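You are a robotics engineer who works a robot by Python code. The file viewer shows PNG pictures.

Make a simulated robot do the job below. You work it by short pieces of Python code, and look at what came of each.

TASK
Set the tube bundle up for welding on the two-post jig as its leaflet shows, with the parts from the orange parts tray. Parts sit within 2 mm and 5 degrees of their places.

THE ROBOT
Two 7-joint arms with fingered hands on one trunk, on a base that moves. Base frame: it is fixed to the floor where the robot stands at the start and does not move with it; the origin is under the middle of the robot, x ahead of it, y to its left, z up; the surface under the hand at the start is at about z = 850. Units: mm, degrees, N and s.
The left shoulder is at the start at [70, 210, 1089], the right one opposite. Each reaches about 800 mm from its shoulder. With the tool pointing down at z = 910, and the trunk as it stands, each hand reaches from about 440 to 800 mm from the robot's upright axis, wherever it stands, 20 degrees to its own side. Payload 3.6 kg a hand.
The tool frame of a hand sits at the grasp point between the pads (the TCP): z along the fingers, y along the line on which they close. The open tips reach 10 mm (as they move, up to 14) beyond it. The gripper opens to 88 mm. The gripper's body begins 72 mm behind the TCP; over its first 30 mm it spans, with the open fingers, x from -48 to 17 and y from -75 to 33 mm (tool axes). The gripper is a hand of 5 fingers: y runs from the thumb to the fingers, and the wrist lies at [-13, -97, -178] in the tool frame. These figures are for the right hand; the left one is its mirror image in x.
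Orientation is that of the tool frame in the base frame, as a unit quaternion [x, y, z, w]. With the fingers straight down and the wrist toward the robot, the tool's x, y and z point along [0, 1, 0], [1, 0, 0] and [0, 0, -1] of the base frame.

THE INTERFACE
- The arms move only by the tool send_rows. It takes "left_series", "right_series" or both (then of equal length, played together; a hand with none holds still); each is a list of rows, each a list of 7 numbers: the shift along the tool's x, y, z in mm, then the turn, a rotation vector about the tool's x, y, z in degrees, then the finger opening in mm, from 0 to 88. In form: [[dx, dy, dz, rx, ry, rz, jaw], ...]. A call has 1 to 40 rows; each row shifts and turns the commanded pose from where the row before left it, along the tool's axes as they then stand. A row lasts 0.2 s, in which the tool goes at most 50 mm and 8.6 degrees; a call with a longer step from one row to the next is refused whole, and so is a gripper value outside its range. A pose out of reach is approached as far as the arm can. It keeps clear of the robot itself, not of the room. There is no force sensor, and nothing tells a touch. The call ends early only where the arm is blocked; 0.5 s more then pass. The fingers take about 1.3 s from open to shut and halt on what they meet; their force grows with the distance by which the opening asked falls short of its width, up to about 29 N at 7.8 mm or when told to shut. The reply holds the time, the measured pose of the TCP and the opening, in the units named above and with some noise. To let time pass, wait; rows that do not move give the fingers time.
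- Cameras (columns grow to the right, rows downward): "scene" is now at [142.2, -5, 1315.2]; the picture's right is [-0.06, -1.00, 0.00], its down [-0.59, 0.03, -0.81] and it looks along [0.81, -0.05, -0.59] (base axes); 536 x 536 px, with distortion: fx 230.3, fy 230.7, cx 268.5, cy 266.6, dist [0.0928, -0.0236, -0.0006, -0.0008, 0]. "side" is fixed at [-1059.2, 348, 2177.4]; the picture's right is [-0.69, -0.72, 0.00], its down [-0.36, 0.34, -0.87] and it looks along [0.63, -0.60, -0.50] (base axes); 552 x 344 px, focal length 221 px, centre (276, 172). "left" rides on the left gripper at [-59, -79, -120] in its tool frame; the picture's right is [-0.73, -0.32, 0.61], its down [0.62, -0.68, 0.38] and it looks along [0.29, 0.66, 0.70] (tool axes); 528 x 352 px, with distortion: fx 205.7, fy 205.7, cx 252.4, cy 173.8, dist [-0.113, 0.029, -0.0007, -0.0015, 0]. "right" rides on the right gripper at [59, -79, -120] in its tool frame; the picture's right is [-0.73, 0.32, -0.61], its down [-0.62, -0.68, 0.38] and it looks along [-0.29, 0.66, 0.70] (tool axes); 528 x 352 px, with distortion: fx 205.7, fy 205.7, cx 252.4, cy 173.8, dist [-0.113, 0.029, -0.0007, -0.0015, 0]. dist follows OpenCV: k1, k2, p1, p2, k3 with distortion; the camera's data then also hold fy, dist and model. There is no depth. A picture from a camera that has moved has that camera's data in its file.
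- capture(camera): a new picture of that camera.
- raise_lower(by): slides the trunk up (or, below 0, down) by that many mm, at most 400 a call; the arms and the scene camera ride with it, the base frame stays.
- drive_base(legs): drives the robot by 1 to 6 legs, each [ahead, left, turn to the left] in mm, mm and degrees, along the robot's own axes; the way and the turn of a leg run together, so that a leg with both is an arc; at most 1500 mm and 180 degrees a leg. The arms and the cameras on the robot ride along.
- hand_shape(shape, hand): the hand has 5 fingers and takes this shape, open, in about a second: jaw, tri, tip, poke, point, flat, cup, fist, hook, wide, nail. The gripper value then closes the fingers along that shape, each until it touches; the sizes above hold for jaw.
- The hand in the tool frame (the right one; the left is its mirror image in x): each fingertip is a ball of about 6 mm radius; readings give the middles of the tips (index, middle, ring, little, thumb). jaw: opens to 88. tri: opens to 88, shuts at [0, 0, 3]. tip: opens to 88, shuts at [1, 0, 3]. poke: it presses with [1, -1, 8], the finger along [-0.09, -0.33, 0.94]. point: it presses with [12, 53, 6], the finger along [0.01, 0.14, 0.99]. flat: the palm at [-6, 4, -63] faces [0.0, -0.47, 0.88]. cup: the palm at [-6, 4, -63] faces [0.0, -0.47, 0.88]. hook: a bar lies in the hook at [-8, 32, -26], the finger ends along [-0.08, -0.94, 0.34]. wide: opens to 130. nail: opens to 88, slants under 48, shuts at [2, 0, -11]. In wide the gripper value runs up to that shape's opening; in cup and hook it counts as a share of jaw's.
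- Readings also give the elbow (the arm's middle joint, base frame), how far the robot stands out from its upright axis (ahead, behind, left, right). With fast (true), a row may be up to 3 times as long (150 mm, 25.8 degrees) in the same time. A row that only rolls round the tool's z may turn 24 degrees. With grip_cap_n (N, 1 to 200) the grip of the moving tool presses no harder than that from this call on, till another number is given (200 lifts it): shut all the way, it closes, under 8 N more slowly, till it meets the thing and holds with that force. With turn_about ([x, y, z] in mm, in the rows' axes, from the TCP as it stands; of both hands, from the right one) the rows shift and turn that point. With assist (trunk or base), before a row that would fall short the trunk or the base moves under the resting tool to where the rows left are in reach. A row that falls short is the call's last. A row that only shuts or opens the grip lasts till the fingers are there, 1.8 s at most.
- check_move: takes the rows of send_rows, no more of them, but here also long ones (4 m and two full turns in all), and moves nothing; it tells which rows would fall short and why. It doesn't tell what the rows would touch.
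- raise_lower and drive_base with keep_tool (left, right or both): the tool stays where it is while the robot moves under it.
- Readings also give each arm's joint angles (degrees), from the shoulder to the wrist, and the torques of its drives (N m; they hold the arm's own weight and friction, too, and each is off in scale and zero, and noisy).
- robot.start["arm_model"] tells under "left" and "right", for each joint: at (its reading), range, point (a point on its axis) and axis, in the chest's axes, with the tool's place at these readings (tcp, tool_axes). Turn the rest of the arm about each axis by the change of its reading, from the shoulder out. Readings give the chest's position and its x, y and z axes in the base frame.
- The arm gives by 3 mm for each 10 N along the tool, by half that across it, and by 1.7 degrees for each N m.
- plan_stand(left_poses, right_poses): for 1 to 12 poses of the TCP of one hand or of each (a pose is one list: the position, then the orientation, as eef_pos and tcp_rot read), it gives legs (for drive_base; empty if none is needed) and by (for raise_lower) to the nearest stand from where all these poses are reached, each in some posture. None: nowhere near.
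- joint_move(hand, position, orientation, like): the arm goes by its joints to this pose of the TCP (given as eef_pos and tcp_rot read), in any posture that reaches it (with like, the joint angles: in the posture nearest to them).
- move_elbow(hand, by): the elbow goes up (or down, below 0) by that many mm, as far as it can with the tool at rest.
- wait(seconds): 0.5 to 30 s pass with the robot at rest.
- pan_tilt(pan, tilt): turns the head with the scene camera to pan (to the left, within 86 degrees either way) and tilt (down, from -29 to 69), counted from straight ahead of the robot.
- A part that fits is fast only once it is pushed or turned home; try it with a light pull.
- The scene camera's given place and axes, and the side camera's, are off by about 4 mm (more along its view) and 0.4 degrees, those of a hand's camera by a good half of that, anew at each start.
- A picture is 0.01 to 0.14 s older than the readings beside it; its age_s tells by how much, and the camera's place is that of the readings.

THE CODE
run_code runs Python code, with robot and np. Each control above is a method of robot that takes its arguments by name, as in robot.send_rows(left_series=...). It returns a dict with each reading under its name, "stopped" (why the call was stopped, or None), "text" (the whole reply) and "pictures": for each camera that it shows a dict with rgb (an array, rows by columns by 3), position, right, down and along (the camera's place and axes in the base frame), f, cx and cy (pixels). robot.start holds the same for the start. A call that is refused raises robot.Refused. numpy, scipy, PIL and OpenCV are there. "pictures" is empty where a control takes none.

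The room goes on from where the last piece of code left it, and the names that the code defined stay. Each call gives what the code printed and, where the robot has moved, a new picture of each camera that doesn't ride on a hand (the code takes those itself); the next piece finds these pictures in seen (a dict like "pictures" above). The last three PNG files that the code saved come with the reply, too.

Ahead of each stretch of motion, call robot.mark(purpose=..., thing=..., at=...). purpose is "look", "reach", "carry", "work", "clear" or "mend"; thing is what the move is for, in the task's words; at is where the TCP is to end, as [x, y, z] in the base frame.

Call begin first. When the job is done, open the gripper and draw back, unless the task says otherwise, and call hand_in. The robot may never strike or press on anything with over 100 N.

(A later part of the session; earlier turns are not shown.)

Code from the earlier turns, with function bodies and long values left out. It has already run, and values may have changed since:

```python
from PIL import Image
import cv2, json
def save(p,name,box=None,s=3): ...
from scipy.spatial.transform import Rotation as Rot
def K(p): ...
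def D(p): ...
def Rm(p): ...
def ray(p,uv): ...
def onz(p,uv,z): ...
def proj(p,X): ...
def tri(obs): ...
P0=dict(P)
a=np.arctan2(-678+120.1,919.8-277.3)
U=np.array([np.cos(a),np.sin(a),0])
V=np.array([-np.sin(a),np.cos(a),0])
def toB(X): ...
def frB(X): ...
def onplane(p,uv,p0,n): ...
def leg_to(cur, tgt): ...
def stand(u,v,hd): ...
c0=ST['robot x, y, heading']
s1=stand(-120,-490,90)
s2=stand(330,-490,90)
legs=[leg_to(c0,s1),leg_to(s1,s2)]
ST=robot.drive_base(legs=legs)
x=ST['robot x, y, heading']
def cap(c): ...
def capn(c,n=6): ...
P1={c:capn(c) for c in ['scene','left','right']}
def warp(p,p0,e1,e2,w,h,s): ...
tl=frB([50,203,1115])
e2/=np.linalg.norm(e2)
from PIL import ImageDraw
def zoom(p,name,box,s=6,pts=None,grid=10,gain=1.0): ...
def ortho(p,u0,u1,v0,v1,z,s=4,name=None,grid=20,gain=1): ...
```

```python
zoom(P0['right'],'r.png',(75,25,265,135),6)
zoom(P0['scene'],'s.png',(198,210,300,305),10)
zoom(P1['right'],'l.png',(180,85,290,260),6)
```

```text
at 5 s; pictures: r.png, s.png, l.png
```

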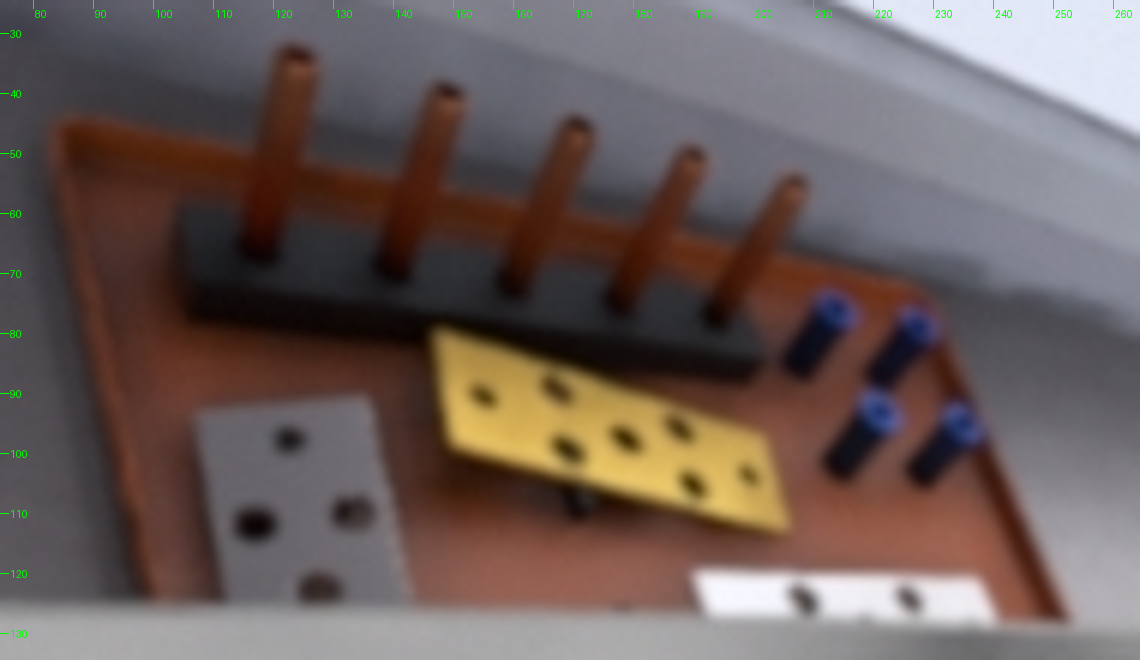

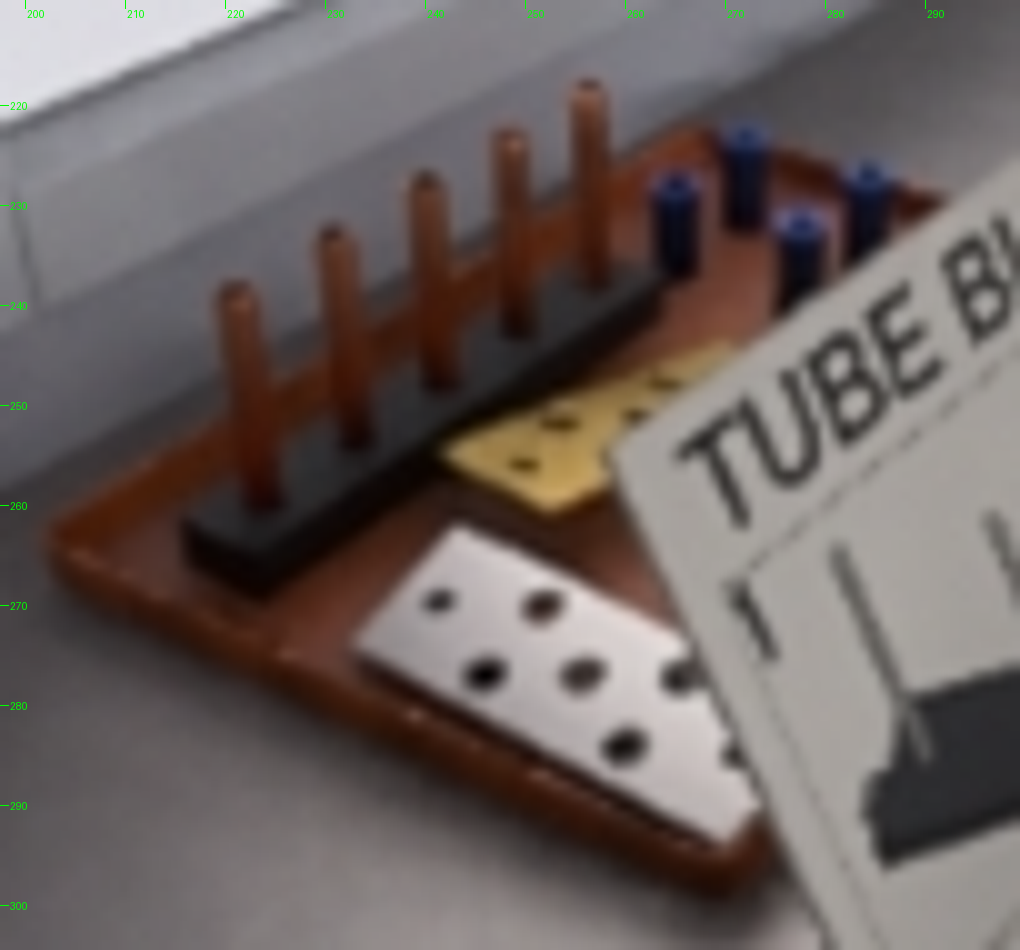

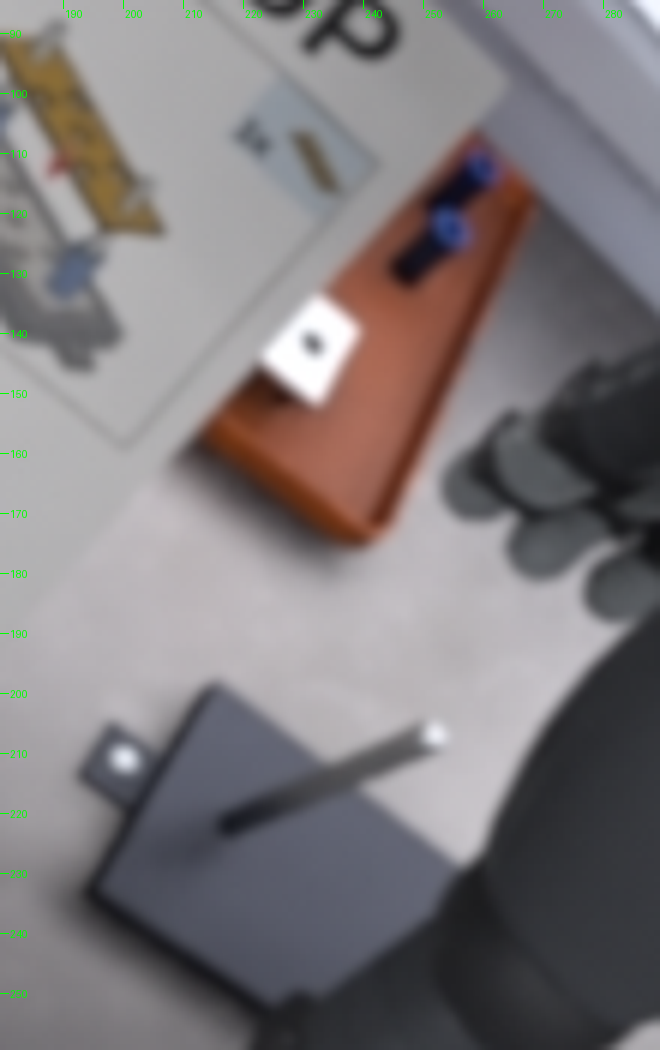

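```python
def zp(box,s): return lambda X,Y:(box[0]+X/s-.5,box[1]+Y/s-.5)
l0=zp((275,0),6);r0=zp((75,25),6);s0=zp((198,210),10);r1=zp((180,85),6);s1_=zp((310,235),9)
L0,R0,S0=P0['left'],P0['right'],P0['scene'];R1,S1=P1['right'],P1['scene']
obs={
'A_h_far':[(L0,l0(447,672)),(R0,r0(290,439)),(S0,s0(438,601))],
'A_h_fl':[(L0,l0(558,702)),(R0,r0(256,524)),(S0,s0(485,675))],
'A_h_fr':[(L0,l0(553,607)),(R0,r0(354,513)),(S0,s0(543,605))],
'A_h_c':[(L0,l0(658,636)),(R0,r0(320,591)),(S0,s0(583,675))],
'A_h_nl':[(L0,l0(773,668)),(S0,s0(624,747))],
'A_h_nr':[(L0,l0(765,565)),(S0,s0(682,677))],
'A_c_fl':[(L0,l0(402,765)),(R0,r0(195,411)),(S0,s0(352,643))],
'A_c_fr':[(L0,l0(393,600)),(R0,r0(368,397)),(S0,s0(457,525))],
'A_c_nl':[(L0,l0(987,682)),(S0,s0(725,843))],
'Y_h_l':[(L0,l0(380,513)),(R0,r0(484,396)),(S0,s0(524,464))],
'Y_h_lf':[(L0,l0(354,462)),(R0,r0(556,389)),(S0,s0(559,423))],
'Y_h_ln':[(L0,l0(440,441)),(R0,r0(568,450))],
'Y_h_c':[(L0,l0(408,403)),(R0,r0(625,438))],
'Y_h_rf':[(L0,l0(381,367)),(R0,r0(679,428))],
'Y_h_rn':[(L0,l0(460,345)),(R0,r0(693,485))],
'Y_h_r':[(L0,l0(432,307)),(R0,r0(749,474))],
'Y_c_lf':[(L0,l0(297,559)),(R0,r0(432,326)),(S0,s0(440,455))],
'Y_c_ln':[(L0,l0(456,527)),(R0,r0(450,446)),(S0,s0(548,514))],
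'Y_c_rf':[(L0,l0(371,305)),(R0,r0(765,434))],
'Y_c_rn':[(L0,l0(511,261)),(R0,r0(790,533))],
'B_h_lf':[(L0,l0(634,209)),(R0,r0(803,599))],
'B_h_rf':[(L0,l0(622,112)),(R0,r0(909,599))],
'B_h_r':[(L0,l0(659,42)),(R1,r1(313,343))],
'B_c_lf':[(L0,l0(607,315)),(R0,r0(692,570))],
'B_c_rf':[(L0,l0(578,57)),(R0,r0(978,578)),(R1,r1(361,329))],
'T1':[(L0,l0(97,553)),(R0,r0(298,56)),(S0,s0(238,288))],
'T2':[(L0,l0(114,444)),(R0,r0(447,93)),(S0,s0(333,231))],
'T3':[(L0,l0(127,346)),(R0,r0(577,125)),(S0,s0(427,178))],
'T4':[(L0,l0(140,259)),(R0,r0(692,155)),(S0,s0(511,133))],
'T5':[(L0,l0(151,181)),(R0,r0(794,183)),(S0,s0(589,86))],
'S_fl':[(L0,l0(227,218)),(R0,r0(835,311)),(S0,s0(677,183))],
'S_fr':[(L0,l0(234,152)),(R0,r0(916,326)),(S0,s0(745,137)),(R1,r1(481,168))],
'S_nl':[(L0,l0(370,157)),(R0,r0(878,412)),(S0,s0(801,222))],
'S_nr':[(L0,l0(370,83)),(R0,r0(960,424)),(S0,s0(870,175)),(R1,r1(449,229))],
'PL_top':[(R1,r1(434,735)),(S1,s1_(397,160)),(S0,(180+767/4-.5,160+252/4-.5))],
'PR_top':[(S1,s1_(812,148)),(S0,(180+813/4-.5,160+205/4-.5))],
'PL_bot':[(R1,r1(228,825)),(S1,s1_(319,465))],
'J_fl':[(R1,r1(216,682)),(S1,s1_(192,386))],
'J_nl':[(R1,r1(92,890)),(S1,s1_(265,567))],
}
X0={}
for n,o in obs.items():
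    X,e=tri(o);X0[n]=toB(X);print(n,X0[n],*e)
```

```text
A_h_far [239.9 431.9 868.1] [1.1 0.5] [ 0.8 -1.5] [-0.1  0.4]
A_h_fl [226.  399.7 862.1] [1.2 0.3] [ 0.9 -1.3] [-0.2  0.4]
A_h_fr [254.7 399.8 872. ] [1.1 0.2] [ 0.8 -1.4] [-0.1  0.5]
A_h_c [240.6 371.5 866.5] [1.2 0.3] [ 0.8 -1.4] [-0.1  0.5]
A_h_nl [228.1 344.7 861.1] [ 0.  -0.3] [-0.1  0.1]
A_h_nr [257.2 344.9 870. ] [ 0. -0.] [-0.  0.]
A_c_fl [213.9 446.7 859.5] [1.2 0.1] [ 0.9 -1.4] [-0.3  0.5]
A_c_fr [266.5 447.9 876.4] [1.4 0.6] [ 1.  -1.6] [-0.2  0.4]
A_c_nl [215.5 296.8 857.9] [ 0.1 -0.5] [-0.2  0.2]
Y_h_l [308.8 455.9 875.1] [1.1 0.3] [ 0.8 -1.3] [-0.2  0.4]
Y_h_lf [341.1 468.5 871. ] [1.2 0.4] [ 1.  -1.2] [-0.3  0.3]
Y_h_ln [339.  438.5 869.9] [1.  0.9] [ 0.7 -1. ]
Y_h_c [367.6 452.2 865.8] [1. 1.] [ 0.7 -1.1]
Y_h_rf [396.8 465.3 861.9] [1. 1.] [ 0.7 -1. ]
Y_h_rn [395.7 435.8 861. ] [1. 1.] [ 0.7 -1. ]
Y_h_r [428.1 448.8 857. ] [0.9 0.9] [ 0.6 -0.9]
Y_c_lf [294.6 483.4 876.9] [1.3 0.6] [ 1.  -0.7] [-0.5 -0. ]
Y_c_ln [291.2 429.2 876.1] [1.2 0.8] [ 0.9 -1.3] [-0.1  0.2]
Y_c_rf [444.6 474.6 855.5] [0.8 0.8] [ 0.6 -0.9]
Y_c_rn [440.8 419.7 855.4] [0.9 0.9] [ 0.6 -0.9]
B_h_lf [425.2 374.8 870. ] [1.  0.9] [ 0.7 -0.9]
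B_h_rf [480.9 377.7 870.7] [0.9 0.9] [ 0.6 -0.9]
B_h_r [512.3 364.4 871.2] [1.1 0.8] [ 1.1 -0.5]
B_c_lf [376.6 384.5 870.2] [0.7 0.7] [ 0.5 -0.7]
B_c_rf [526.2 391.8 870.1] [1.3 0.9] [ 0.3 -0.6] [ 0.7 -0.2]
T1 [239.4 510.4 955.9] [1.7 0.5] [ 1.2 -1.7] [-0.5  0.4]
T2 [284.4 512.4 956.5] [1.4 0.6] [ 1.  -1.8] [-0.2  0.4]
T3 [330.2 514.4 957. ] [1.5 0.5] [ 1.2 -1.6] [-0.5  0.4]
T4 [376.2 517.1 956.2] [1.5 0.6] [ 1.2 -1.3] [-0.4  0.3]
T5 [422.6 520.  955.9] [1.3 0.5] [ 1.2 -1.4] [-0.4  0.5]
S_fl [478.3 522.7 895. ] [1.5 1. ] [ 1.1 -1.5] [-0.3  0.2]
S_fr [527.1 525.2 893.3] [1.7 1. ] [ 0.9 -0.7] [-0.3  0.8] [ 1.2 -0.8]
S_nl [481.3 463.4 894.5] [1.1 0.5] [ 0.9 -1.1] [-0.3  0.4]
S_nr [530.4 464.9 893.7] [1.7 0.9] [ 0.9 -0.7] [-0.3  0.6] [ 1.1 -0.7]
PL_top [584.5 162.3 981.2] [ 0.4 -1.1] [0.1 0.6] [ 0.3 -0.2]
PR_top [704.2 163.6 981.2] [-0.2  0.4] [-0.  -0.4]
PL_bot [581.1 155.6 871.2] [-0.1 -0.1] [0.1 0. ]
J_fl [551.5 197.6 870.9] [-0.1 -0.1] [0.2 0. ]
J_nl [551.4 110.6 870.1] [-0.3 -0.3] [0.3 0. ]
at 5 s; pictures: none, as the robot has not moved
```

```python
from scipy.optimize import least_squares
AM=robot.start['arm_model']
def rod(ax,t):
    Kx=np.array([[0,-ax[2],ax[1]],[ax[2],0,-ax[0]],[-ax[1],ax[0],0]]);return np.eye(3)+np.sin(t)*Kx+(1-np.cos(t))*Kx@Kx
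class Arm:
    def __init__(s,m):
        s.at=np.array(m['at']);s.rng=np.array(m['range']);s.p=np.array(m['point']);s.ax=np.array(m['axis']);s.ax/=np.linalg.norm(s.ax,axis=1)[:,None]
        s.t=np.array(m['tcp']);s.R=Rot.from_matrix(np.array(m['tool_axes']).T).as_matrix()
    def fk(s,q):
        R=np.eye(3);t=np.zeros(3);ps=[];axs=[]
        for i in range(7):
            ps.append(R@s.p[i]+t);axs.append(R@s.ax[i])
            Ri=rod(s.ax[i],np.radians(q[i]-s.at[i]));t=R@(s.p[i]-Ri@s.p[i])+t;R=R@Ri
        return R@s.t+t,R@s.R,np.array(ps),np.array(axs)
AR=Arm(AM['right'])
t,R,ps,axs=AR.fk(AR.at);print(t,R,ps)
t,R,ps,axs=AR.fk(np.zeros(7));print(t,R,ps,axs*10)
WO=AR.R.T@(AR.p[5]-AR.t);HA=AR.R.T@AR.ax[6];print(WO,HA*100)
print(np.linalg.norm(AR.p[3]-AR.p[1]),np.linalg.norm(AR.p[5]-AR.p[3]))
# noise of readings
for i in range(3):
    r=robot.capture(camera='right');print({k:r[k] for k in r if k in('right_eef_pos','right_tcp_rot','t')},r['pictures']['right']['position'])
print(r['text'])
```

```text
[ 531.6 -183.7   38.4] [[ 0.  1.  0.]
 [ 1. -0.  0.]
 [ 0.  0. -1.]] [[  66.9 -142.5    0.3]
 [  66.9 -210.4    0.3]
 [ 117.1 -277.2   38.8]
 [ 253.9 -413.3  137.5]
 [ 324.6 -355.5  171.8]
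 [ 433.9 -196.3  215.8]
 [ 467.2 -196.3  172. ]]
[  39.8 -197.6 -798.1] [[-0.   0.8 -0.6]
 [ 1.   0.   0. ]
 [ 0.  -0.6 -0.8]] [[  66.9 -142.5    0.3]
 [  66.9 -210.4    0.3]
 [  67.2 -210.4  -91.7]
 [  97.1 -210.4 -306.4]
 [  68.2 -210.3 -399.6]
 [  68.9 -210.3 -597.6]
 [  69.  -210.3 -652.7]] [[  0. -10.  -0.]
 [-10.   0.  -0.]
 [  0.   0. -10.]
 [  0. -10.  -0.]
 [  0.   0. -10.]
 [  0. -10.  -0.]
 [  0.   0. -10.]]
[ -12.6  -96.9 -177.8] [-0.  60.2 79.9]
308.15783293630557 292.6087661024529
{} [ 600.1 -439.8 1243.8]
{} [ 600.1 -439.8 1243.8]
{} [ 600.1 -439.8 1243.8]
taken
at 5 s; pictures: none, as the robot has not moved
```

```python
t0,R0z,ps0,_=AR.fk(np.zeros(7))
Sh=ps0[1].copy();E0=ps0[3]-Sh;W0=ps0[5]-ps0[3];E0[1]=0;W0[1]=0
q4s=np.linspace(12,160,600);dW=np.array([np.linalg.norm(E0+rod([0,-1,0],np.radians(q))@W0) for q in q4s])
PSI=np.arange(-180,180,6.)
def ik_all(p,R,psi=PSI):
    # p,R in chest frame -> q(n,7), elbow(n,3), wrist ; psi=0 elbow down, +90 elbow out to right, 180 up
    W=p+R@WO;d=W-Sh;n=np.linalg.norm(d)
    if n>dW[0] or n<dW[-1]: return None
    q4=np.interp(-n,-dW,q4s);R4=rod([0,-1,0],np.radians(q4));w0=E0+R4@W0
    a0=w0/np.linalg.norm(w0);b0=E0-a0*(E0@a0);b0/=np.linalg.norm(b0);F0=np.array([a0,b0,np.cross(a0,b0)]).T
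    a1=d/n;dn=np.array([0,0,-1.])+a1*a1[2];dn/=np.linalg.norm(dn);sd=np.cross(dn,a1)
    b=np.cos(np.radians(psi))[:,None]*dn+np.sin(np.radians(psi))[:,None]*sd
    F1=np.stack([np.tile(a1,(len(psi),1)),b,np.cross(a1,b)],2);R3=F1@F0.T
    e=-Rot.from_matrix(R3).as_euler('YXZ',degrees=True)
    alt=np.c_[e[:,0]+180,180-e[:,1],e[:,2]+180];alt=(alt+180)%360-180
    def mg(x): 
        return np.min(np.minimum(x-AR.rng[:3,0],AR.rng[:3,1]-x),1)
    e=np.where((mg(alt)>mg(e))[:,None],alt,e)
    Rw=np.transpose(R3@R4,(0,2,1))@(R@R0z.T)
    w=-Rot.from_matrix(Rw).as_euler('ZYZ',degrees=True)
    q=np.c_[e,np.full(len(psi),q4),w]
    return q,Sh+R3@E0,W
def chestT(u,v,h,z):
    c,s_=np.cos(np.radians(h)),np.sin(np.radians(h));return np.array([[c,-s_,0],[s_,c,0],[0,0,1]]),np.array([u,v,z])
def Rtool(yaw,rx=0,ry=0):
    # bench frame; yaw = direction of tool y; then turns about tool x,y
    c,s_=np.cos(np.radians(yaw)),np.sin(np.radians(yaw))
    return np.array([[-s_,c,0],[c,s_,0],[0,0,-1.]]).T@Rot.from_rotvec([rx,ry,0],degrees=True).as_matrix()
q,E,W=ik_all(AR.t,AR.R);i=np.argmin(np.linalg.norm(E-AR.p[3],axis=1));print(PSI[i],q[i],AR.at)
LF0=np.array([55,49,853.]);LFe=np.array([0,154,260.]);LFl=np.linalg.norm(LFe);LFe/=LFl
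def dleaf(X):
    d=X-LF0;a_=np.clip(d[...,0],0,428);b_=np.clip(d@LFe,0,LFl)
    return np.linalg.norm(d-a_[...,None]*np.array([1,0,0])-b_[...,None]*LFe,axis=-1)
tt=np.linspace(0,1,9)[None,:,None]
def evalpose(st,p,R):
    Rc,pc=chestT(*st);r=ik_all(Rc.T@(np.array(p)-pc),Rc.T@R)
    if r is None: return None
    q,E,W=r;E=E@Rc.T+pc;W=Rc@W+pc;S=Rc@Sh+pc
    m=np.min(np.minimum(q-AR.rng[:,0],AR.rng[:,1]-q),1)
    fa=E[:,None]*(1-tt)+W*tt;ua=E[:,None]*tt+S*(1-tt)
    cl=np.minimum(dleaf(fa).min(1)-50,dleaf(ua).min(1)-55)
    return q,m,cl,E,W
print(Rtool(90),Rtool(180,18)[:,2],Rtool(180,-18)[:,2])
```

```text
96.0 [125.8  46.9 -97.2 100.9  87.6 -82.2  54.3] [127.3  46.5 -99.3 100.9  88.3 -80.9  54.5]
[[-1.  0.  0.]
 [ 0.  1.  0.]
 [ 0.  0. -1.]] [ 0.3 -0.  -1. ] [-0.3  0.  -1. ]
at 5 s; pictures: none, as the robot has not moved
```

```python
import time,itertools
PSI=np.arange(0,181,10.)
ik_all.__defaults__=(PSI,)
poses={
'Jlo':[([644,160,878],Rtool(90))],'Jhi':[([644,160,1010],Rtool(90))],'Jtube':[([644,160,1075],Rtool(90))],
'B':[([451,361,870],Rtool(93))],'Y':[([368,452,866],Rtool(87,0,8))],
'S':[([480,463,885],Rtool(y)) for y in (90,120)],
'T5':[([422,520,945],Rtool(y)) for y in (90,120)],'T1':[([239,510,945],Rtool(y)) for y in (90,120,140)],
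'T1h':[([239,510,990],Rtool(y)) for y in (90,120,140)],
'A':[([240,372,866],Rtool(180,18))]}
def score(st,k):
    best=-99
    for p,R in poses[k]:
        r=evalpose(st,p,R)
        if r is None: continue
        q,m,cl,E,W=r;best=max(best,np.max(np.minimum(m,cl/3)))
    return best
t0_=time.time();res=[]
for su,sv,h,z in itertools.product(range(440,761,40),range(-160,41,40),(90,105,120,135),(1150,1225,1300,1375)):
    c,s_=np.cos(np.radians(h)),np.sin(np.radians(h))
    st=(su-(67*c+210*s_),sv-(67*s_-210*c),h,z)
    res.append((su,sv,*st,*[score(st,k) for k in poses]))
    if time.time()-t0_>100:print('cut');break
res=np.array(res);print(time.time()-t0_,list(poses))
for cols in [range(10),range(7),range(6),range(5)]:
    m=res[:,6:][:,list(cols)].min(1);print(res[np.argsort(-m)[:6]].round(0));print()
```

```text
21.521593809127808 ['Jlo', 'Jhi', 'Jtube', 'B', 'Y', 'S', 'T5', 'T1', 'T1h', 'A']
[[ 440.  -80.  254. -199.  105. 1150.    7.    4.    8.    4.    9.   28.   21.   14.   18.   11.]
 [ 440.  -80.  230. -147.   90. 1150.    7.    4.    8.    4.    9.   28.   21.   17.   21.   12.]
 [ 440.    0.  339. -196.  135. 1375.   11.    7.    3.    4.   24.   36.   46.   45.   48.   32.]
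 [ 440.    0.  292. -163.  120. 1375.   16.   11.    3.    4.   20.   35.   43.   40.   48.   29.]
 [ 480. -120.  294. -239.  105. 1150.    6.    3.    7.    4.    6.   28.   15.    7.   14.    3.]
 [ 480. -120.  270. -187.   90. 1150.    6.    3.    7.    4.    6.   28.   15.    7.   14.    3.]]

[[ 440.  -80.  254. -199.  105. 1150.    7.    4.    8.    4.    9.   28.   21.   14.   18.   11.]
 [ 440.  -80.  230. -147.   90. 1150.    7.    4.    8.    4.    9.   28.   21.   17.   21.   12.]
 [ 480. -120.  270. -187.   90. 1150.    6.    3.    7.    4.    6.   28.   15.    7.   14.    3.]
 [ 480. -120.  294. -239.  105. 1150.    6.    3.    7.    4.    6.   28.   15.    7.   14.    3.]
 [ 480. -120.  332. -283.  120. 1150.    6.    3.    7.    4.    6.   28.   15.    5.   13.    1.]
 [ 440.    0.  339. -196.  135. 1375.   11.    7.    3.    4.   24.   36.   46.   45.   48.   32.]]

[[ 440.  -80.  254. -199.  105. 1150.    7.    4.    8.    4.    9.   28.   21.   14.   18.   11.]
 [ 440.  -80.  230. -147.   90. 1150.    7.    4.    8.    4.    9.   28.   21.   17.   21.   12.]
 [ 480. -120.  270. -187.   90. 1150.    6.    3.    7.    4.    6.   28.   15.    7.   14.    3.]
 [ 480. -120.  294. -239.  105. 1150.    6.    3.    7.    4.    6.   28.   15.    7.   14.    3.]
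 [ 480. -120.  332. -283.  120. 1150.    6.    3.    7.    4.    6.   28.   15.    5.   13.    1.]
 [ 440.    0.  339. -196.  135. 1375.   11.    7.    3.    4.   24.   36.   46.   45.   48.   32.]]

[[ 440.  -80.  254. -199.  105. 1150.    7.    4.    8.    4.    9.   28.   21.   14.   18.   11.]
 [ 440.  -80.  230. -147.   90. 1150.    7.    4.    8.    4.    9.   28.   21.   17.   21.   12.]
 [ 480. -120.  270. -187.   90. 1150.    6.    3.    7.    4.    6.   28.   15.    7.   14.    3.]
 [ 480. -120.  294. -239.  105. 1150.    6.    3.    7.    4.    6.   28.   15.    7.   14.    3.]
 [ 480. -120.  332. -283.  120. 1150.    6.    3.    7.    4.    6.   28.   15.    5.   13.    1.]
 [ 440.    0.  339. -196.  135. 1375.   11.    7.    3.    4.   24.   36.   46.   45.   48.   32.]]
at 5 s; pictures: none, as the robot has not moved
```

```python
poses['B']=[([451,361,870],Rtool(93,rx)) for rx in (0,)]
def detail(st,keys=None):
    for k in keys or poses:
        for p,R in poses[k]:
            r=evalpose(st,p,R)
            if r is None: print(k,'none');continue
            q,m,cl,E,W=r;ok=m>0
            print(k,'q4 %.0f'%q[0,3],' '.join('%d:%d/%d'%(ps_,mm,cc) for ps_,mm,cc in zip(PSI[ok],m[ok],cl[ok])))
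t0_=time.time();res=[]
for su,sv,h,z in itertools.product(range(320,761,40),range(-200,81,40),(105,120,135),(1150,1225,1300,1350,1400)):
    c,s_=np.cos(np.radians(h)),np.sin(np.radians(h))
    st=(su-(67*c+210*s_),sv-(67*s_-210*c),h,z)
    res.append((su,sv,*st,*[score(st,k) for k in poses]))
res=np.array(res);print(time.time()-t0_,list(poses))
for cols in [range(10),[0,1,2,4,5,6,7,8,9],range(3,10),range(3),[0,1,2,5,6]]:
    m=res[:,6:][:,list(cols)].min(1);print(res[np.argsort(-m)[:6]].round(0));print()
detail((339,-196,135,1375));print();detail((292,-163,120,1300))
```

```text
30.670214891433716 ['Jlo', 'Jhi', 'Jtube', 'B', 'Y', 'S', 'T5', 'T1', 'T1h', 'A']
[[ 360.   80.  212.  -83.  120. 1400.   15.   10.    7.    6.   27.   36.   49.   49.   48.   38.]
 [ 400.   80.  252.  -83.  120. 1400.   13.    6.    6.    7.   27.   39.   53.   52.   50.   37.]
 [ 400.   80.  214.  -39.  105. 1400.   19.   14.    9.    6.   27.   37.   49.   46.   46.   37.]
 [ 400.   40.  252. -123.  120. 1400.   16.   11.   10.    5.   26.   36.   47.   46.   54.   35.]
 [ 320.   80.  219. -116.  135. 1400.   12.    5.    5.    7.   26.   25.   24.   55.   48.   39.]
 [ 320.   40.  219. -156.  135. 1350.   13.   11.    5.    5.   24.   17.   47.   45.   51.   34.]]

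[[ 320.    0.  134. -119.  105. 1400.   29.   18.   17.   -1.   17.   19.   34.   41.   45.   25.]
 [ 400.  -40.  214. -159.  105. 1400.   30.   24.   16.   -1.   16.   22.   34.   37.   43.   23.]
 [ 400.  -40.  252. -203.  120. 1400.   26.   17.   16.    0.   16.   22.   37.   37.   43.   24.]
 [ 320.    0.  134. -119.  105. 1350.   25.   16.   14.   -3.   16.   21.   31.   37.   40.   24.]
 [ 360.  -40.  174. -159.  105. 1400.   30.   21.   19.   -2.   14.   17.   32.   37.   42.   24.]
 [ 360.  -40.  212. -203.  120. 1400.   27.   18.   14.   -2.   17.   21.   35.   37.   44.   24.]]

[[ 640.   80.  539. -116.  135. 1400.    5.   -8.  -99.   11.   26.   44.   44.   48.   47.   32.]
 [ 600.   80.  499. -116.  135. 1400.    3.  -11.  -99.   11.   25.   47.   46.   50.   48.   36.]
 [ 600.   80.  452.  -83.  120. 1400.    5.   -7.  -99.   11.   25.   46.   43.   47.   44.   35.]
 [ 680.   40.  579. -156.  135. 1300.    1.  -99.  -99.   11.   22.   40.   36.   37.   42.   24.]
 [ 680.   40.  532. -123.  120. 1300.    1.  -99.  -99.   11.   22.   36.   36.   34.   37.   22.]
 [ 640.   40.  492. -123.  120. 1300.    1.  -99.  -99.   11.   22.   39.   37.   40.   42.   29.]]

[[ 360. -200.  174. -319.  105. 1400.   49.   48.   40.  -11.  -99.  -99.  -99.  -99.  -99.  -99.]
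 [ 320. -200.  134. -319.  105. 1350.   42.   43.   36.  -11.  -99.  -99.  -99.  -99.  -99.  -99.]
 [ 360. -200.  174. -319.  105. 1350.   47.   42.   35.  -11.  -99.  -99.  -99.  -99.  -99.  -99.]
 [ 400. -200.  214. -319.  105. 1400.   49.   43.   35.  -11.  -99.  -99.  -99.  -99.  -99.  -99.]
 [ 360. -160.  174. -279.  105. 1400.   42.   44.   35.   -9.  -99.  -99.  -99.  -99.  -99.  -99.]
 [ 320. -200.  134. -319.  105. 1400.   48.   32.   41.  -99.  -99.  -99.  -99.  -99.  -99.  -99.]]

[[ 360.  -40.  174. -159.  105. 1400.   30.   21.   19.   -2.   14.   17.   32.   37.   42.   24.]
 [ 320.    0.  134. -119.  105. 1400.   29.   18.   17.   -1.   17.   19.   34.   41.   45.   25.]
 [ 320.  -40.  134. -159.  105. 1400.   31.   21.   17.   -3.   13.   17.   34.   36.   41.   23.]
 [ 400.  -80.  252. -243.  120. 1400.   29.   21.   18.   -3.   11.   16.   30.   30.   40.   16.]
 [ 400.  -40.  214. -159.  105. 1400.   30.   24.   16.   -1.   16.   22.   34.   37.   43.   23.]
 [ 400.  -40.  252. -203.  120. 1400.   26.   17.   16.    0.   16.   22.   37.   37.   43.   24.]]

Jlo q4 110 10:3/102 20:1/116 30:0/129 40:0/139 50:1/144 60:4/146 70:8/146 80:11/146 90:5/146 100:0/146
Jhi q4 133 40:1/184 50:2/185 60:3/185 70:6/185 80:0/185 160:1/185 170:1/185 180:3/185
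Jtube q4 141 50:1/213 60:3/213 70:3/213 170:3/213 180:3/213
B q4 102 0:14/-38 10:20/-38 20:25/-37 30:28/-31 40:29/-23 50:30/-18 60:31/-12 70:32/-7 80:32/-3 90:32/0 100:34/2 110:34/3 120:34/6 130:34/8 140:30/11 150:2/14
Y q4 82 0:27/-49 10:29/-47 20:30/-44 30:30/-41 40:31/-36 50:32/-25 60:34/-15 70:35/-4 80:37/9 90:38/23 100:40/38 110:41/49 120:43/61 130:31/71 140:13/77
S q4 84 0:24/-44 10:25/-45 20:26/-27 30:28/-9 40:29/6 50:31/18 60:33/28 70:36/38 80:38/48 90:41/58 100:43/67 110:45/73 120:47/79 130:49/85 140:23/90
S q4 76 0:15/-41 10:18/-23 20:22/-3 30:26/13 40:30/28 50:35/42 60:40/54 70:45/65 80:44/74 90:43/83 100:44/91 110:47/98 120:57/103 130:67/107 140:25/111 150:1/113
T5 q4 81 0:17/-43 10:17/-43 20:18/-43 30:19/-27 40:20/-5 50:22/16 60:25/37 70:27/57 80:31/74 90:34/91 100:37/106 110:41/118 120:45/129 130:16/139
T5 q4 75 0:12/-38 10:14/-36 20:18/-23 30:21/-3 40:25/15 50:29/35 60:34/55 70:39/73 80:44/90 90:50/104 100:55/118 110:61/129 120:59/139 130:25/147 140:1/154
T1 q4 71 0:16/-39 10:15/-38 20:14/-41 30:14/-31 40:14/-24 50:15/-5 60:16/18 70:18/43 80:21/69 90:24/95 100:27/115 110:31/127 120:27/135 130:13/140 140:1/143
T1 q4 71 0:19/-37 10:20/-43 20:22/-40 30:24/-31 40:26/-23 50:29/-5 60:32/18 70:36/44 80:39/70 90:43/95 100:48/116 110:46/131 120:29/142 130:15/150 140:2/154
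T1 q4 65 0:15/-36 10:17/-31 20:20/-31 30:24/-26 40:27/-14 50:31/3 60:36/25 70:40/49 80:45/72 90:51/95 100:56/117 110:49/134 120:32/147 130:17/156 140:4/163
T1h q4 79 0:8/-29 10:7/-36 20:6/-31 30:6/-30 40:7/-15 50:8/6 60:10/33 70:12/62 80:15/91 90:19/119 100:22/140 110:27/151 120:22/158 130:8/161
T1h q4 78 0:11/-36 10:12/-38 20:14/-30 30:16/-29 40:19/-15 50:22/8 60:26/36 70:29/65 80:34/93 90:38/120 100:43/141 110:41/157 120:23/167 130:8/173
T1h q4 73 0:7/-28 10:10/-30 20:13/-30 30:16/-21 40:20/-6 50:25/16 60:30/42 70:35/69 80:40/96 90:46/120 100:52/142 110:43/161 120:25/174 130:10/182
A q4 71 10:0/-46 20:3/-40 30:6/-39 40:10/-46 50:15/-30 60:20/-11 70:25/11 80:30/36 90:36/57 100:42/75 110:46/87 120:32/96 130:18/102 140:5/105

Jlo q4 124 30:4/123 40:7/136 50:10/143 60:13/146 70:10/146 80:4/146 170:0/146 180:8/146
Jhi q4 142 50:0/185 60:2/185 70:2/185 150:1/185 160:2/185 170:2/185 180:2/185
Jtube q4 146 
B q4 116 0:11/-45 10:12/-46 20:13/-44 30:14/-30 40:16/-16 50:18/-9 60:20/-3 70:22/0 80:24/4 90:26/7 100:27/8 110:28/9 120:28/10 130:0/11
Y q4 97 0:14/-46 10:15/-49 20:15/-47 30:17/-32 40:18/-11 50:20/0 60:22/9 70:24/17 80:27/23 90:29/32 100:32/41 110:35/51 120:23/61 130:7/71
S q4 97 0:10/-44 10:11/-43 20:12/-17 30:14/5 40:16/22 50:19/36 60:22/45 70:25/52 80:29/59 90:32/66 100:36/71 110:39/76 120:28/81 130:1/85
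S q4 90 0:2/-44 10:5/-24 20:9/2 30:14/24 40:19/45 50:24/59 60:30/71 70:35/78 80:42/85 90:48/92 100:53/98 110:53/103 120:40/106 130:4/110
T5 q4 92 0:3/-48 10:3/-48 20:4/-32 30:6/-7 40:8/11 50:11/25 60:14/40 70:18/57 80:22/71 90:26/86 100:31/100 110:35/112 120:13/123 150:1/146 160:2/150 170:0/152
T5 q4 86 10:2/-50 20:5/-19 30:9/8 40:14/28 50:19/43 60:24/58 70:30/74 80:36/89 90:42/102 100:48/114 110:40/125 120:15/134 150:1/154 160:1/158 170:1/161
T1 q4 83 0:3/-49 10:2/-49 20:1/-40 30:1/-40 40:2/-45 50:3/-40 60:6/-16 70:8/9 80:12/36 90:15/62 100:20/85 110:24/106 120:19/126 130:8/139
T1 q4 82 0:6/-53 10:7/-45 20:9/-39 30:11/-39 40:14/-42 50:17/-33 60:21/-9 70:26/15 80:30/41 90:35/65 100:40/86 110:33/106 120:19/125 130:7/140
T1 q4 77 0:2/-44 10:5/-38 20:8/-39 30:12/-42 40:16/-44 50:21/-27 60:26/-4 70:31/19 80:37/43 90:43/66 100:49/86 110:34/104 120:20/122 130:8/136
T1h q4 87 60:0/0 70:3/28 80:7/56 90:11/81 100:16/105 110:21/127 120:17/145 130:6/158
T1h q4 87 10:0/-40 20:1/-39 30:4/-43 40:7/-44 50:11/-21 60:15/6 70:20/34 80:25/61 90:31/84 100:36/107 110:30/128 120:16/145 130:4/160
T1h q4 82 20:2/-43 30:5/-45 40:10/-38 50:15/-13 60:20/12 70:26/38 80:32/63 90:38/85 100:45/106 110:31/126 120:17/142 130:4/156
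A q4 85 50:4/-31 60:10/-26 70:16/-9 80:22/12 90:29/36 100:36/60 110:33/82 120:20/98 130:8/104
at 5 s; pictures: none, as the robot has not moved
```

```python
sd1=capn('side',6)
zoom(sd1,'a.png',(110,130,320,320),5,gain=1.8)
zoom(P1['scene'],'b.png',(100,310,500,536),3,gain=2,grid=20)
zoom(P0['side'],'c.png',(160,270,270,344),8,gain=2)
print(toB(onz(P1['scene'],[(193,459),(373,447),(384,447)],0)))
print(toB(onz(P1['scene'],[(114,347),(475,333),(372,224)],850)))
```

```text
[[ 20.2  32.8   0. ]
 [830.6  42.7   0. ]
 [880.3  42.    0. ]]
[[  3.1  -2.  850. ]
 [840.2   3.8 850. ]
 [841.  593.9 850. ]]
at 5 s; pictures: a.png, b.png, c.png
```

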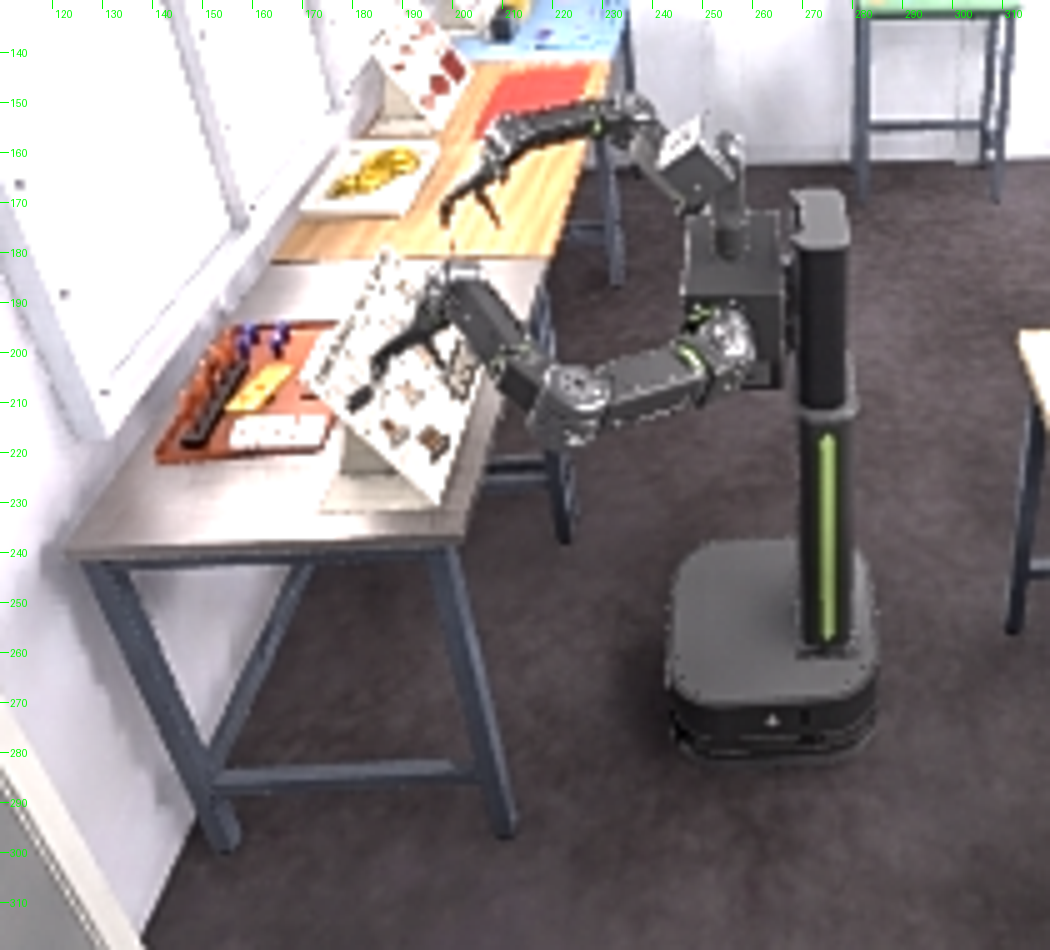

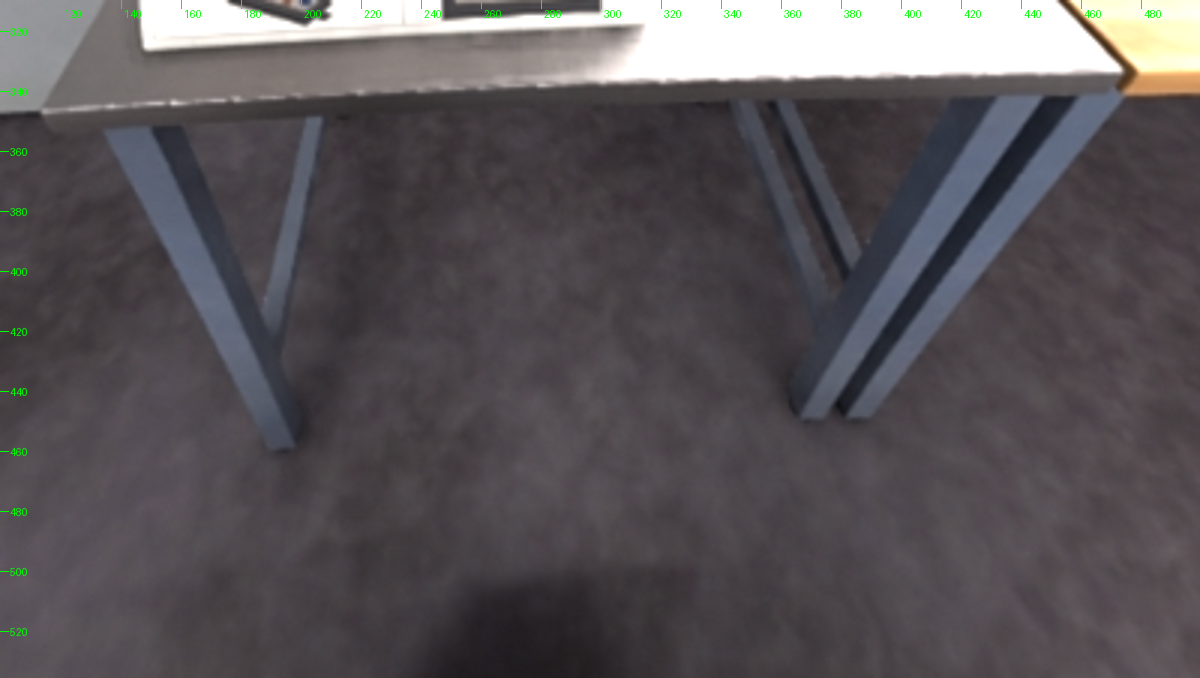

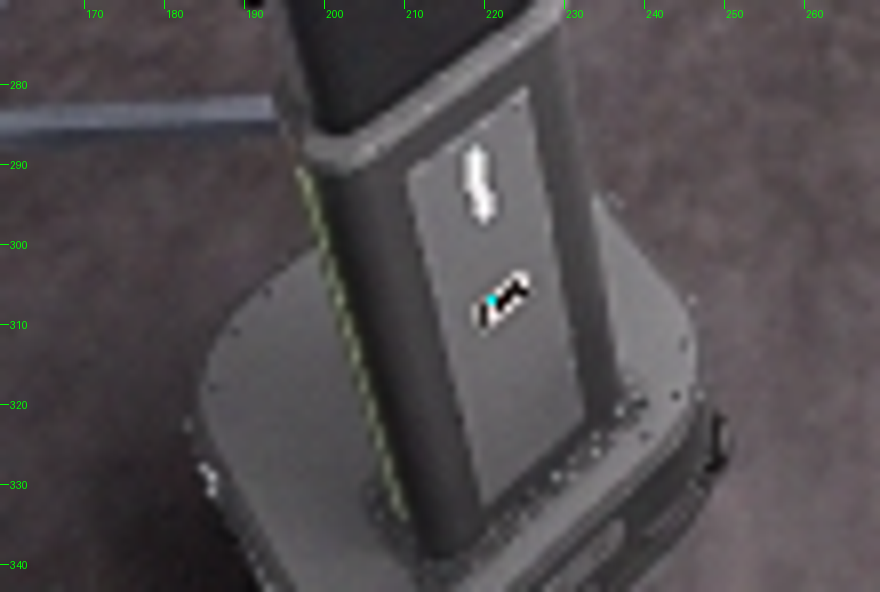

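```python
f=zp((110,130),5)
pts=[f(*p) for p in [(666,660),(675,690),(705,703),(800,702),(850,692),(875,660),(872,590),(858,555),(790,541),(710,542),(680,560),(668,610)]]
for z in (220,260): print(z,(toB(onz(sd1,pts,z))-[334,-490,0])[:,:2].T.round(0))
print(toB(onz(sd1,[f(705,755),f(800,757)],20))-[334,-490,0])
print(toB(onplane(sd1,[f(683,300),f(780,295),f(780,385),f(720,385)],frB([334-130,0,0]),U))-[0,-490,0])
poses['Jtube']=[([644,160,1070],Rtool(y)) for y in (90,60)]
for st in [(300,-230,120,1400),(330,-220,115,1400),(300,-200,110,1390),(350,-250,125,1400)]:
    print(st);detail(st)
```

```text
6 60:3/176 70:3/176 100:1/176 110:3/176 120:3/176 130:3/176 140:3/176 150:3/176 160:3/176 170:3/176
B q4 84 0:24/-34 10:30/-34 20:32/-34 30:33/-30 40:35/-27 50:36/-23 60:37/-19 70:38/-15 80:40/-12 90:41/-10 100:42/-9 110:43/-8 120:44/-6 130:29/-5 140:12/-3
Y q4 56 0:31/-39 10:36/-40 20:40/-42 30:41/-44 40:42/-46 50:43/-48 60:45/-38 70:47/-26 80:48/-14 90:50/-1 100:52/10 110:51/22 120:37/31 130:25/38 140:13/44 150:1/48
S q4 58 0:35/-41 10:36/-39 20:37/-29 30:38/-18 40:39/-7 50:41/1 60:43/10 70:45/18 80:48/26 90:50/34 100:53/41 110:56/48 120:47/54 130:31/59 140:17/64 150:4/66
S q4 47 0:28/-24 10:30/-15 20:33/-6 30:36/3 40:39/13 50:42/23 60:45/32 70:45/40 80:45/48 90:45/55 100:45/61 110:45/66 120:25/70 140:4/75 150:11/77
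T5 q4 52 0:30/-7 10:30/-6 20:31/-2 30:32/2 40:33/10 50:35/21 60:37/34 70:39/47 80:42/59 90:45/71 100:48/81 110:49/92 120:35/101 130:22/109 140:10/115
T5 q4 41 0:28/15 10:29/16 20:31/19 30:34/24 40:36/31 50:38/40 60:38/49 70:38/59 80:38/69 90:38/79 100:38/87 110:38/94 120:34/101 130:16/107
T1 q4 34 0:28/22 10:31/23 20:32/26 30:32/30 40:32/36 50:32/42 60:32/49 70:32/57 80:32/64 90:32/72 100:32/78 110:32/84 120:28/89 130:18/94 140:7/97
T1 q4 32 0:30/30 10:30/31 20:30/34 30:30/37 40:30/42 50:30/48 60:30/54 70:30/61 80:30/68 90:30/75 100:30/82 110:30/89 120:30/94 130:20/98 140:9/101
T1 none
T1h q4 49 0:23/23 10:23/25 20:22/29 30:22/35 40:23/44 50:24/54 60:25/65 70:27/77 80:29/90 90:32/102 100:35/112 110:37/122 120:26/128 130:15/133 140:5/137
T1h q4 47 0:26/28 10:27/30 20:28/33 30:30/38 40:32/46 50:35/56 60:37/68 70:41/80 80:44/92 90:45/105 100:45/116 110:39/125 120:28/134 130:16/140 140:6/144
T1h q4 35 0:24/53 10:26/54 20:28/57 30:30/61 40:32/67 50:33/74 60:33/82 70:33/91 80:33/99 90:33/108 100:33/116 110:33/123 120:26/130 130:11/136
A q4 35 0:13/-17 10:14/-15 20:16/-11 30:18/-8 40:20/-3 50:23/1 60:26/8 70:29/15 80:32/22 90:32/29 100:32/35 110:32/41 120:30/46 130:19/50 140:7/54
(330, -220, 115, 1400)
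Jlo q4 107 0:3/130 10:6/139 20:9/144 30:14/146 40:19/146 50:25/146 60:23/146 70:20/146 80:16/146 90:13/146 100:11/146 110:9/146 120:8/146 130:9/146 140:12/146 150:23/146 160:31/146 170:20/146
Jhi q4 131 20:2/185 30:7/185 40:12/185 50:12/185 60:12/185 70:10/185 80:4/185 100:2/185 110:2/185 120:4/185 130:8/185 140:12/185 150:12/185 160:12/185 170:12/185 180:12/185
Jtube q4 140 40:2/210 50:4/210 60:4/210 70:4/210 100:4/210 110:4/210 120:4/210 130:4/210 140:4/210 150:4/210 160:4/210 170:4/210 180:4/210
Jtube q4 145 
B q4 83 0:24/-34 10:30/-34 20:31/-29 30:32/-25 40:32/-20 50:33/-15 60:34/-11 70:35/-8 80:36/-5 90:37/-3 100:38/-3 110:39/-2 120:33/-1 130:18/0 140:6/0
Y q4 52 0:28/-40 10:32/-42 20:36/-45 30:41/-47 40:42/-49 50:43/-42 60:44/-31 70:45/-20 80:47/-9 90:49/1 100:49/12 110:42/22 120:31/31 130:19/36 140:9/41
S q4 58 0:32/-36 10:36/-25 20:36/-14 30:37/-2 40:38/6 50:40/14 60:41/22 70:43/30 80:45/38 90:48/45 100:50/51 110:51/56 120:37/61 130:24/65 140:12/67 150:0/69
S q4 49 0:30/-10 10:32/0 20:35/10 30:37/20 40:41/30 50:44/39 60:46/48 70:46/56 80:46/63 90:46/68 100:46/73 110:46/77 120:42/80 130:11/82 140:7/84 150:5/84
T5 q4 49 0:31/-1 10:31/0 20:32/2 30:32/9 40:33/19 50:34/30 60:36/42 70:38/54 80:41/65 90:43/75 100:46/84 110:43/93 120:31/102 130:19/108 140:8/113
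T5 q4 39 0:30/18 10:32/20 20:34/25 30:36/31 40:36/39 50:36/48 60:36/58 70:36/67 80:36/76 90:36/84 100:36/91 110:36/98 120:35/103 130:23/108 140:2/112
T1 none
T1 none
T1 none
T1h q4 35 0:21/48 10:24/50 20:27/53 30:27/57 40:27/62 50:28/69 60:29/76 70:30/83 80:32/91 90:32/98 100:32/105 110:32/111 120:25/116 130:15/119 140:5/122
T1h q4 36 0:25/49 10:28/51 20:31/54 30:33/58 40:33/64 50:33/71 60:33/78 70:33/86 80:33/94 90:33/103 100:33/111 110:33/117 120:26/123 130:16/127 140:6/131
T1h none
A none
(300, -200, 110, 1390)
Jlo q4 107 0:5/123 10:7/133 20:11/141 30:16/146 40:21/146 50:27/146 60:24/146 70:20/146 80:16/146 90:13/146 100:10/146 110:8/146 120:7/146 130:7/146 140:9/146 150:19/146 160:32/146 170:5/146
Jhi q4 131 30:4/185 40:10/185 50:12/185 60:12/185 70:10/185 80:4/185 90:0/185 100:5/185 110:6/185 120:8/185 130:12/185 140:12/185 150:12/185 160:12/185 170:12/185 180:12/185
Jtube q4 139 40:0/210 50:4/210 60:4/210 70:4/210 90:1/210 100:4/210 110:4/210 120:4/210 130:4/210 140:4/210 150:4/210 160:4/210 170:4/210 180:4/210
Jtube q4 145 
B q4 86 0:23/-35 10:29/-36 20:30/-33 30:30/-26 40:31/-22 50:32/-17 60:33/-12 70:34/-9 80:36/-6 90:37/-4 100:38/-3 110:39/-2 120:30/-2 130:16/0 140:3/0
Y q4 58 0:26/-42 10:31/-44 20:36/-46 30:38/-49 40:39/-47 50:40/-44 60:42/-35 70:43/-23 80:45/-10 90:47/1 100:49/13 110:40/24 120:28/34 130:17/41 140:6/47
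S q4 62 0:31/-43 10:33/-32 20:34/-19 30:35/-6 40:36/4 50:38/12 60:40/21 70:42/29 80:44/37 90:47/44 100:49/51 110:48/57 120:34/62 130:21/66 140:9/69
S q4 53 0:26/-17 10:29/-6 20:31/4 30:34/15 40:38/26 50:41/36 60:45/46 70:49/54 80:51/62 90:51/68 100:51/73 110:51/77 120:39/81 130:15/84 140:12/86 150:2/87
T5 q4 55 0:28/-15 10:28/-14 20:28/-10 30:29/-3 40:30/8 50:32/21 60:34/35 70:36/50 80:39/62 90:42/74 100:45/85 110:41/95 120:28/104 130:17/111 140:6/117
T5 q4 46 0:26/3 10:27/4 20:30/10 30:32/18 40:35/29 50:38/40 60:41/51 70:43/63 80:43/74 90:43/84 100:43/93 110:43/100 120:32/107 130:20/113 140:3/119
T1 q4 31 0:19/25 10:21/26 20:24/29 30:26/32 40:28/37 50:29/43 60:29/49 70:29/55 80:29/62 90:29/69 100:29/75 110:29/80 120:24/84 130:14/88 140:4/90
T1 q4 31 0:23/29 10:25/30 20:28/33 30:28/37 40:28/41 50:28/47 60:28/53 70:28/59 80:28/66 90:28/73 100:28/79 110:28/86 120:26/91 130:16/95 140:6/98
T1 none
T1h q4 46 0:19/24 10:22/26 20:21/30 30:21/36 40:22/43 50:23/53 60:24/64 70:26/76 80:28/88 90:30/100 100:33/110 110:34/118 120:23/125 130:14/130 140:4/134
T1h q4 46 0:23/27 10:27/27 20:28/30 30:29/36 40:31/44 50:34/54 60:36/65 70:39/78 80:43/91 90:44/103 100:44/114 110:35/124 120:25/131 130:14/138 140:4/142
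T1h q4 35 0:25/51 10:26/52 20:28/54 30:30/59 40:32/64 50:32/71 60:32/79 70:32/88 80:32/97 90:32/106 100:32/113 110:32/121 120:26/127 130:14/133
A q4 34 0:14/-16 10:15/-15 20:16/-13 30:18/-10 40:20/-5 50:23/0 60:25/6 70:28/13 80:31/21 90:31/28 100:31/34 110:31/39 120:24/44 130:14/48 140:4/51
(350, -250, 125, 1400)
Jlo q4 105 0:4/129 10:5/138 20:7/143 30:11/146 40:15/146 50:20/146 60:23/146 70:18/146 80:14/146 90:10/146 100:7/146 110:4/146 120:2/146 130:1/146 140:0/146 150:2/146 160:8/146 170:21/146 180:13/146
Jhi q4 130 20:1/185 30:7/185 40:12/185 50:14/185 60:14/185 70:9/185 80:2/185 110:3/185 120:5/185 130:6/185 140:10/185 150:14/185 160:14/185 170:14/185 180:12/185
Jtube q4 138 40:2/210 50:5/210 60:5/210 70:5/210 110:1/210 120:5/210 130:5/210 140:5/210 150:5/210 160:5/210 170:5/210 180:5/210
Jtube q4 144 50:0/176 60:0/176 70:0/176 100:0/176 110:0/176 120:0/176 130:0/176 140:0/176 150:0/176 160:0/176 170:0/176
B q4 82 0:25/-34 10:30/-34 20:32/-31 30:32/-26 40:33/-22 50:34/-17 60:35/-13 70:36/-10 80:37/-7 90:38/-5 100:39/-4 110:41/-4 120:42/-3 130:28/-2 140:12/-1
Y q4 51 0:33/-39 10:37/-41 20:41/-43 30:42/-46 40:43/-48 50:44/-43 60:45/-33 70:46/-22 80:48/-11 90:48/0 100:48/9 110:48/20 120:38/28 130:26/34 140:14/39 150:3/42
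S q4 56 0:36/-38 10:36/-29 20:37/-17 30:38/-6 40:39/2 50:40/10 60:42/18 70:44/26 80:46/34 90:49/40 100:51/47 110:54/52 120:47/57 130:32/61 140:18/64 150:5/66
S q4 46 0:31/-12 10:33/-3 20:35/6 30:38/16 40:41/25 50:44/34 60:44/43 70:44/51 80:44/58 90:44/63 100:44/68 110:44/72 120:34/75 130:4/77 140:2/79 150:12/79 160:0/79
T5 q4 47 0:32/0 10:32/1 20:32/5 30:33/10 40:34/19 50:36/29 60:37/40 70:39/52 80:42/62 90:44/72 100:44/81 110:44/90 120:37/98 130:24/105 140:12/110 150:0/114
T5 q4 36 0:31/23 10:33/24 20:34/28 30:34/33 40:34/40 50:34/48 60:34/56 70:34/64 80:34/73 90:34/81 100:34/87 110:34/93 120:34/98 130:18/103
T1 none
T1 none
T1 none
T1h q4 35 0:29/48 10:28/49 20:27/52 30:27/56 40:28/61 50:28/68 60:29/75 70:31/83 80:32/91 90:32/97 100:32/104 110:32/110 120:28/115 130:17/119 140:7/121
T1h q4 35 0:32/50 10:33/52 20:33/54 30:33/59 40:33/64 50:33/71 60:33/78 70:33/86 80:33/94 90:33/102 100:33/110 110:33/116 120:30/121 130:19/126 140:8/129
T1h none
A none
at 5 s; pictures: none, as the robot has not moved
```

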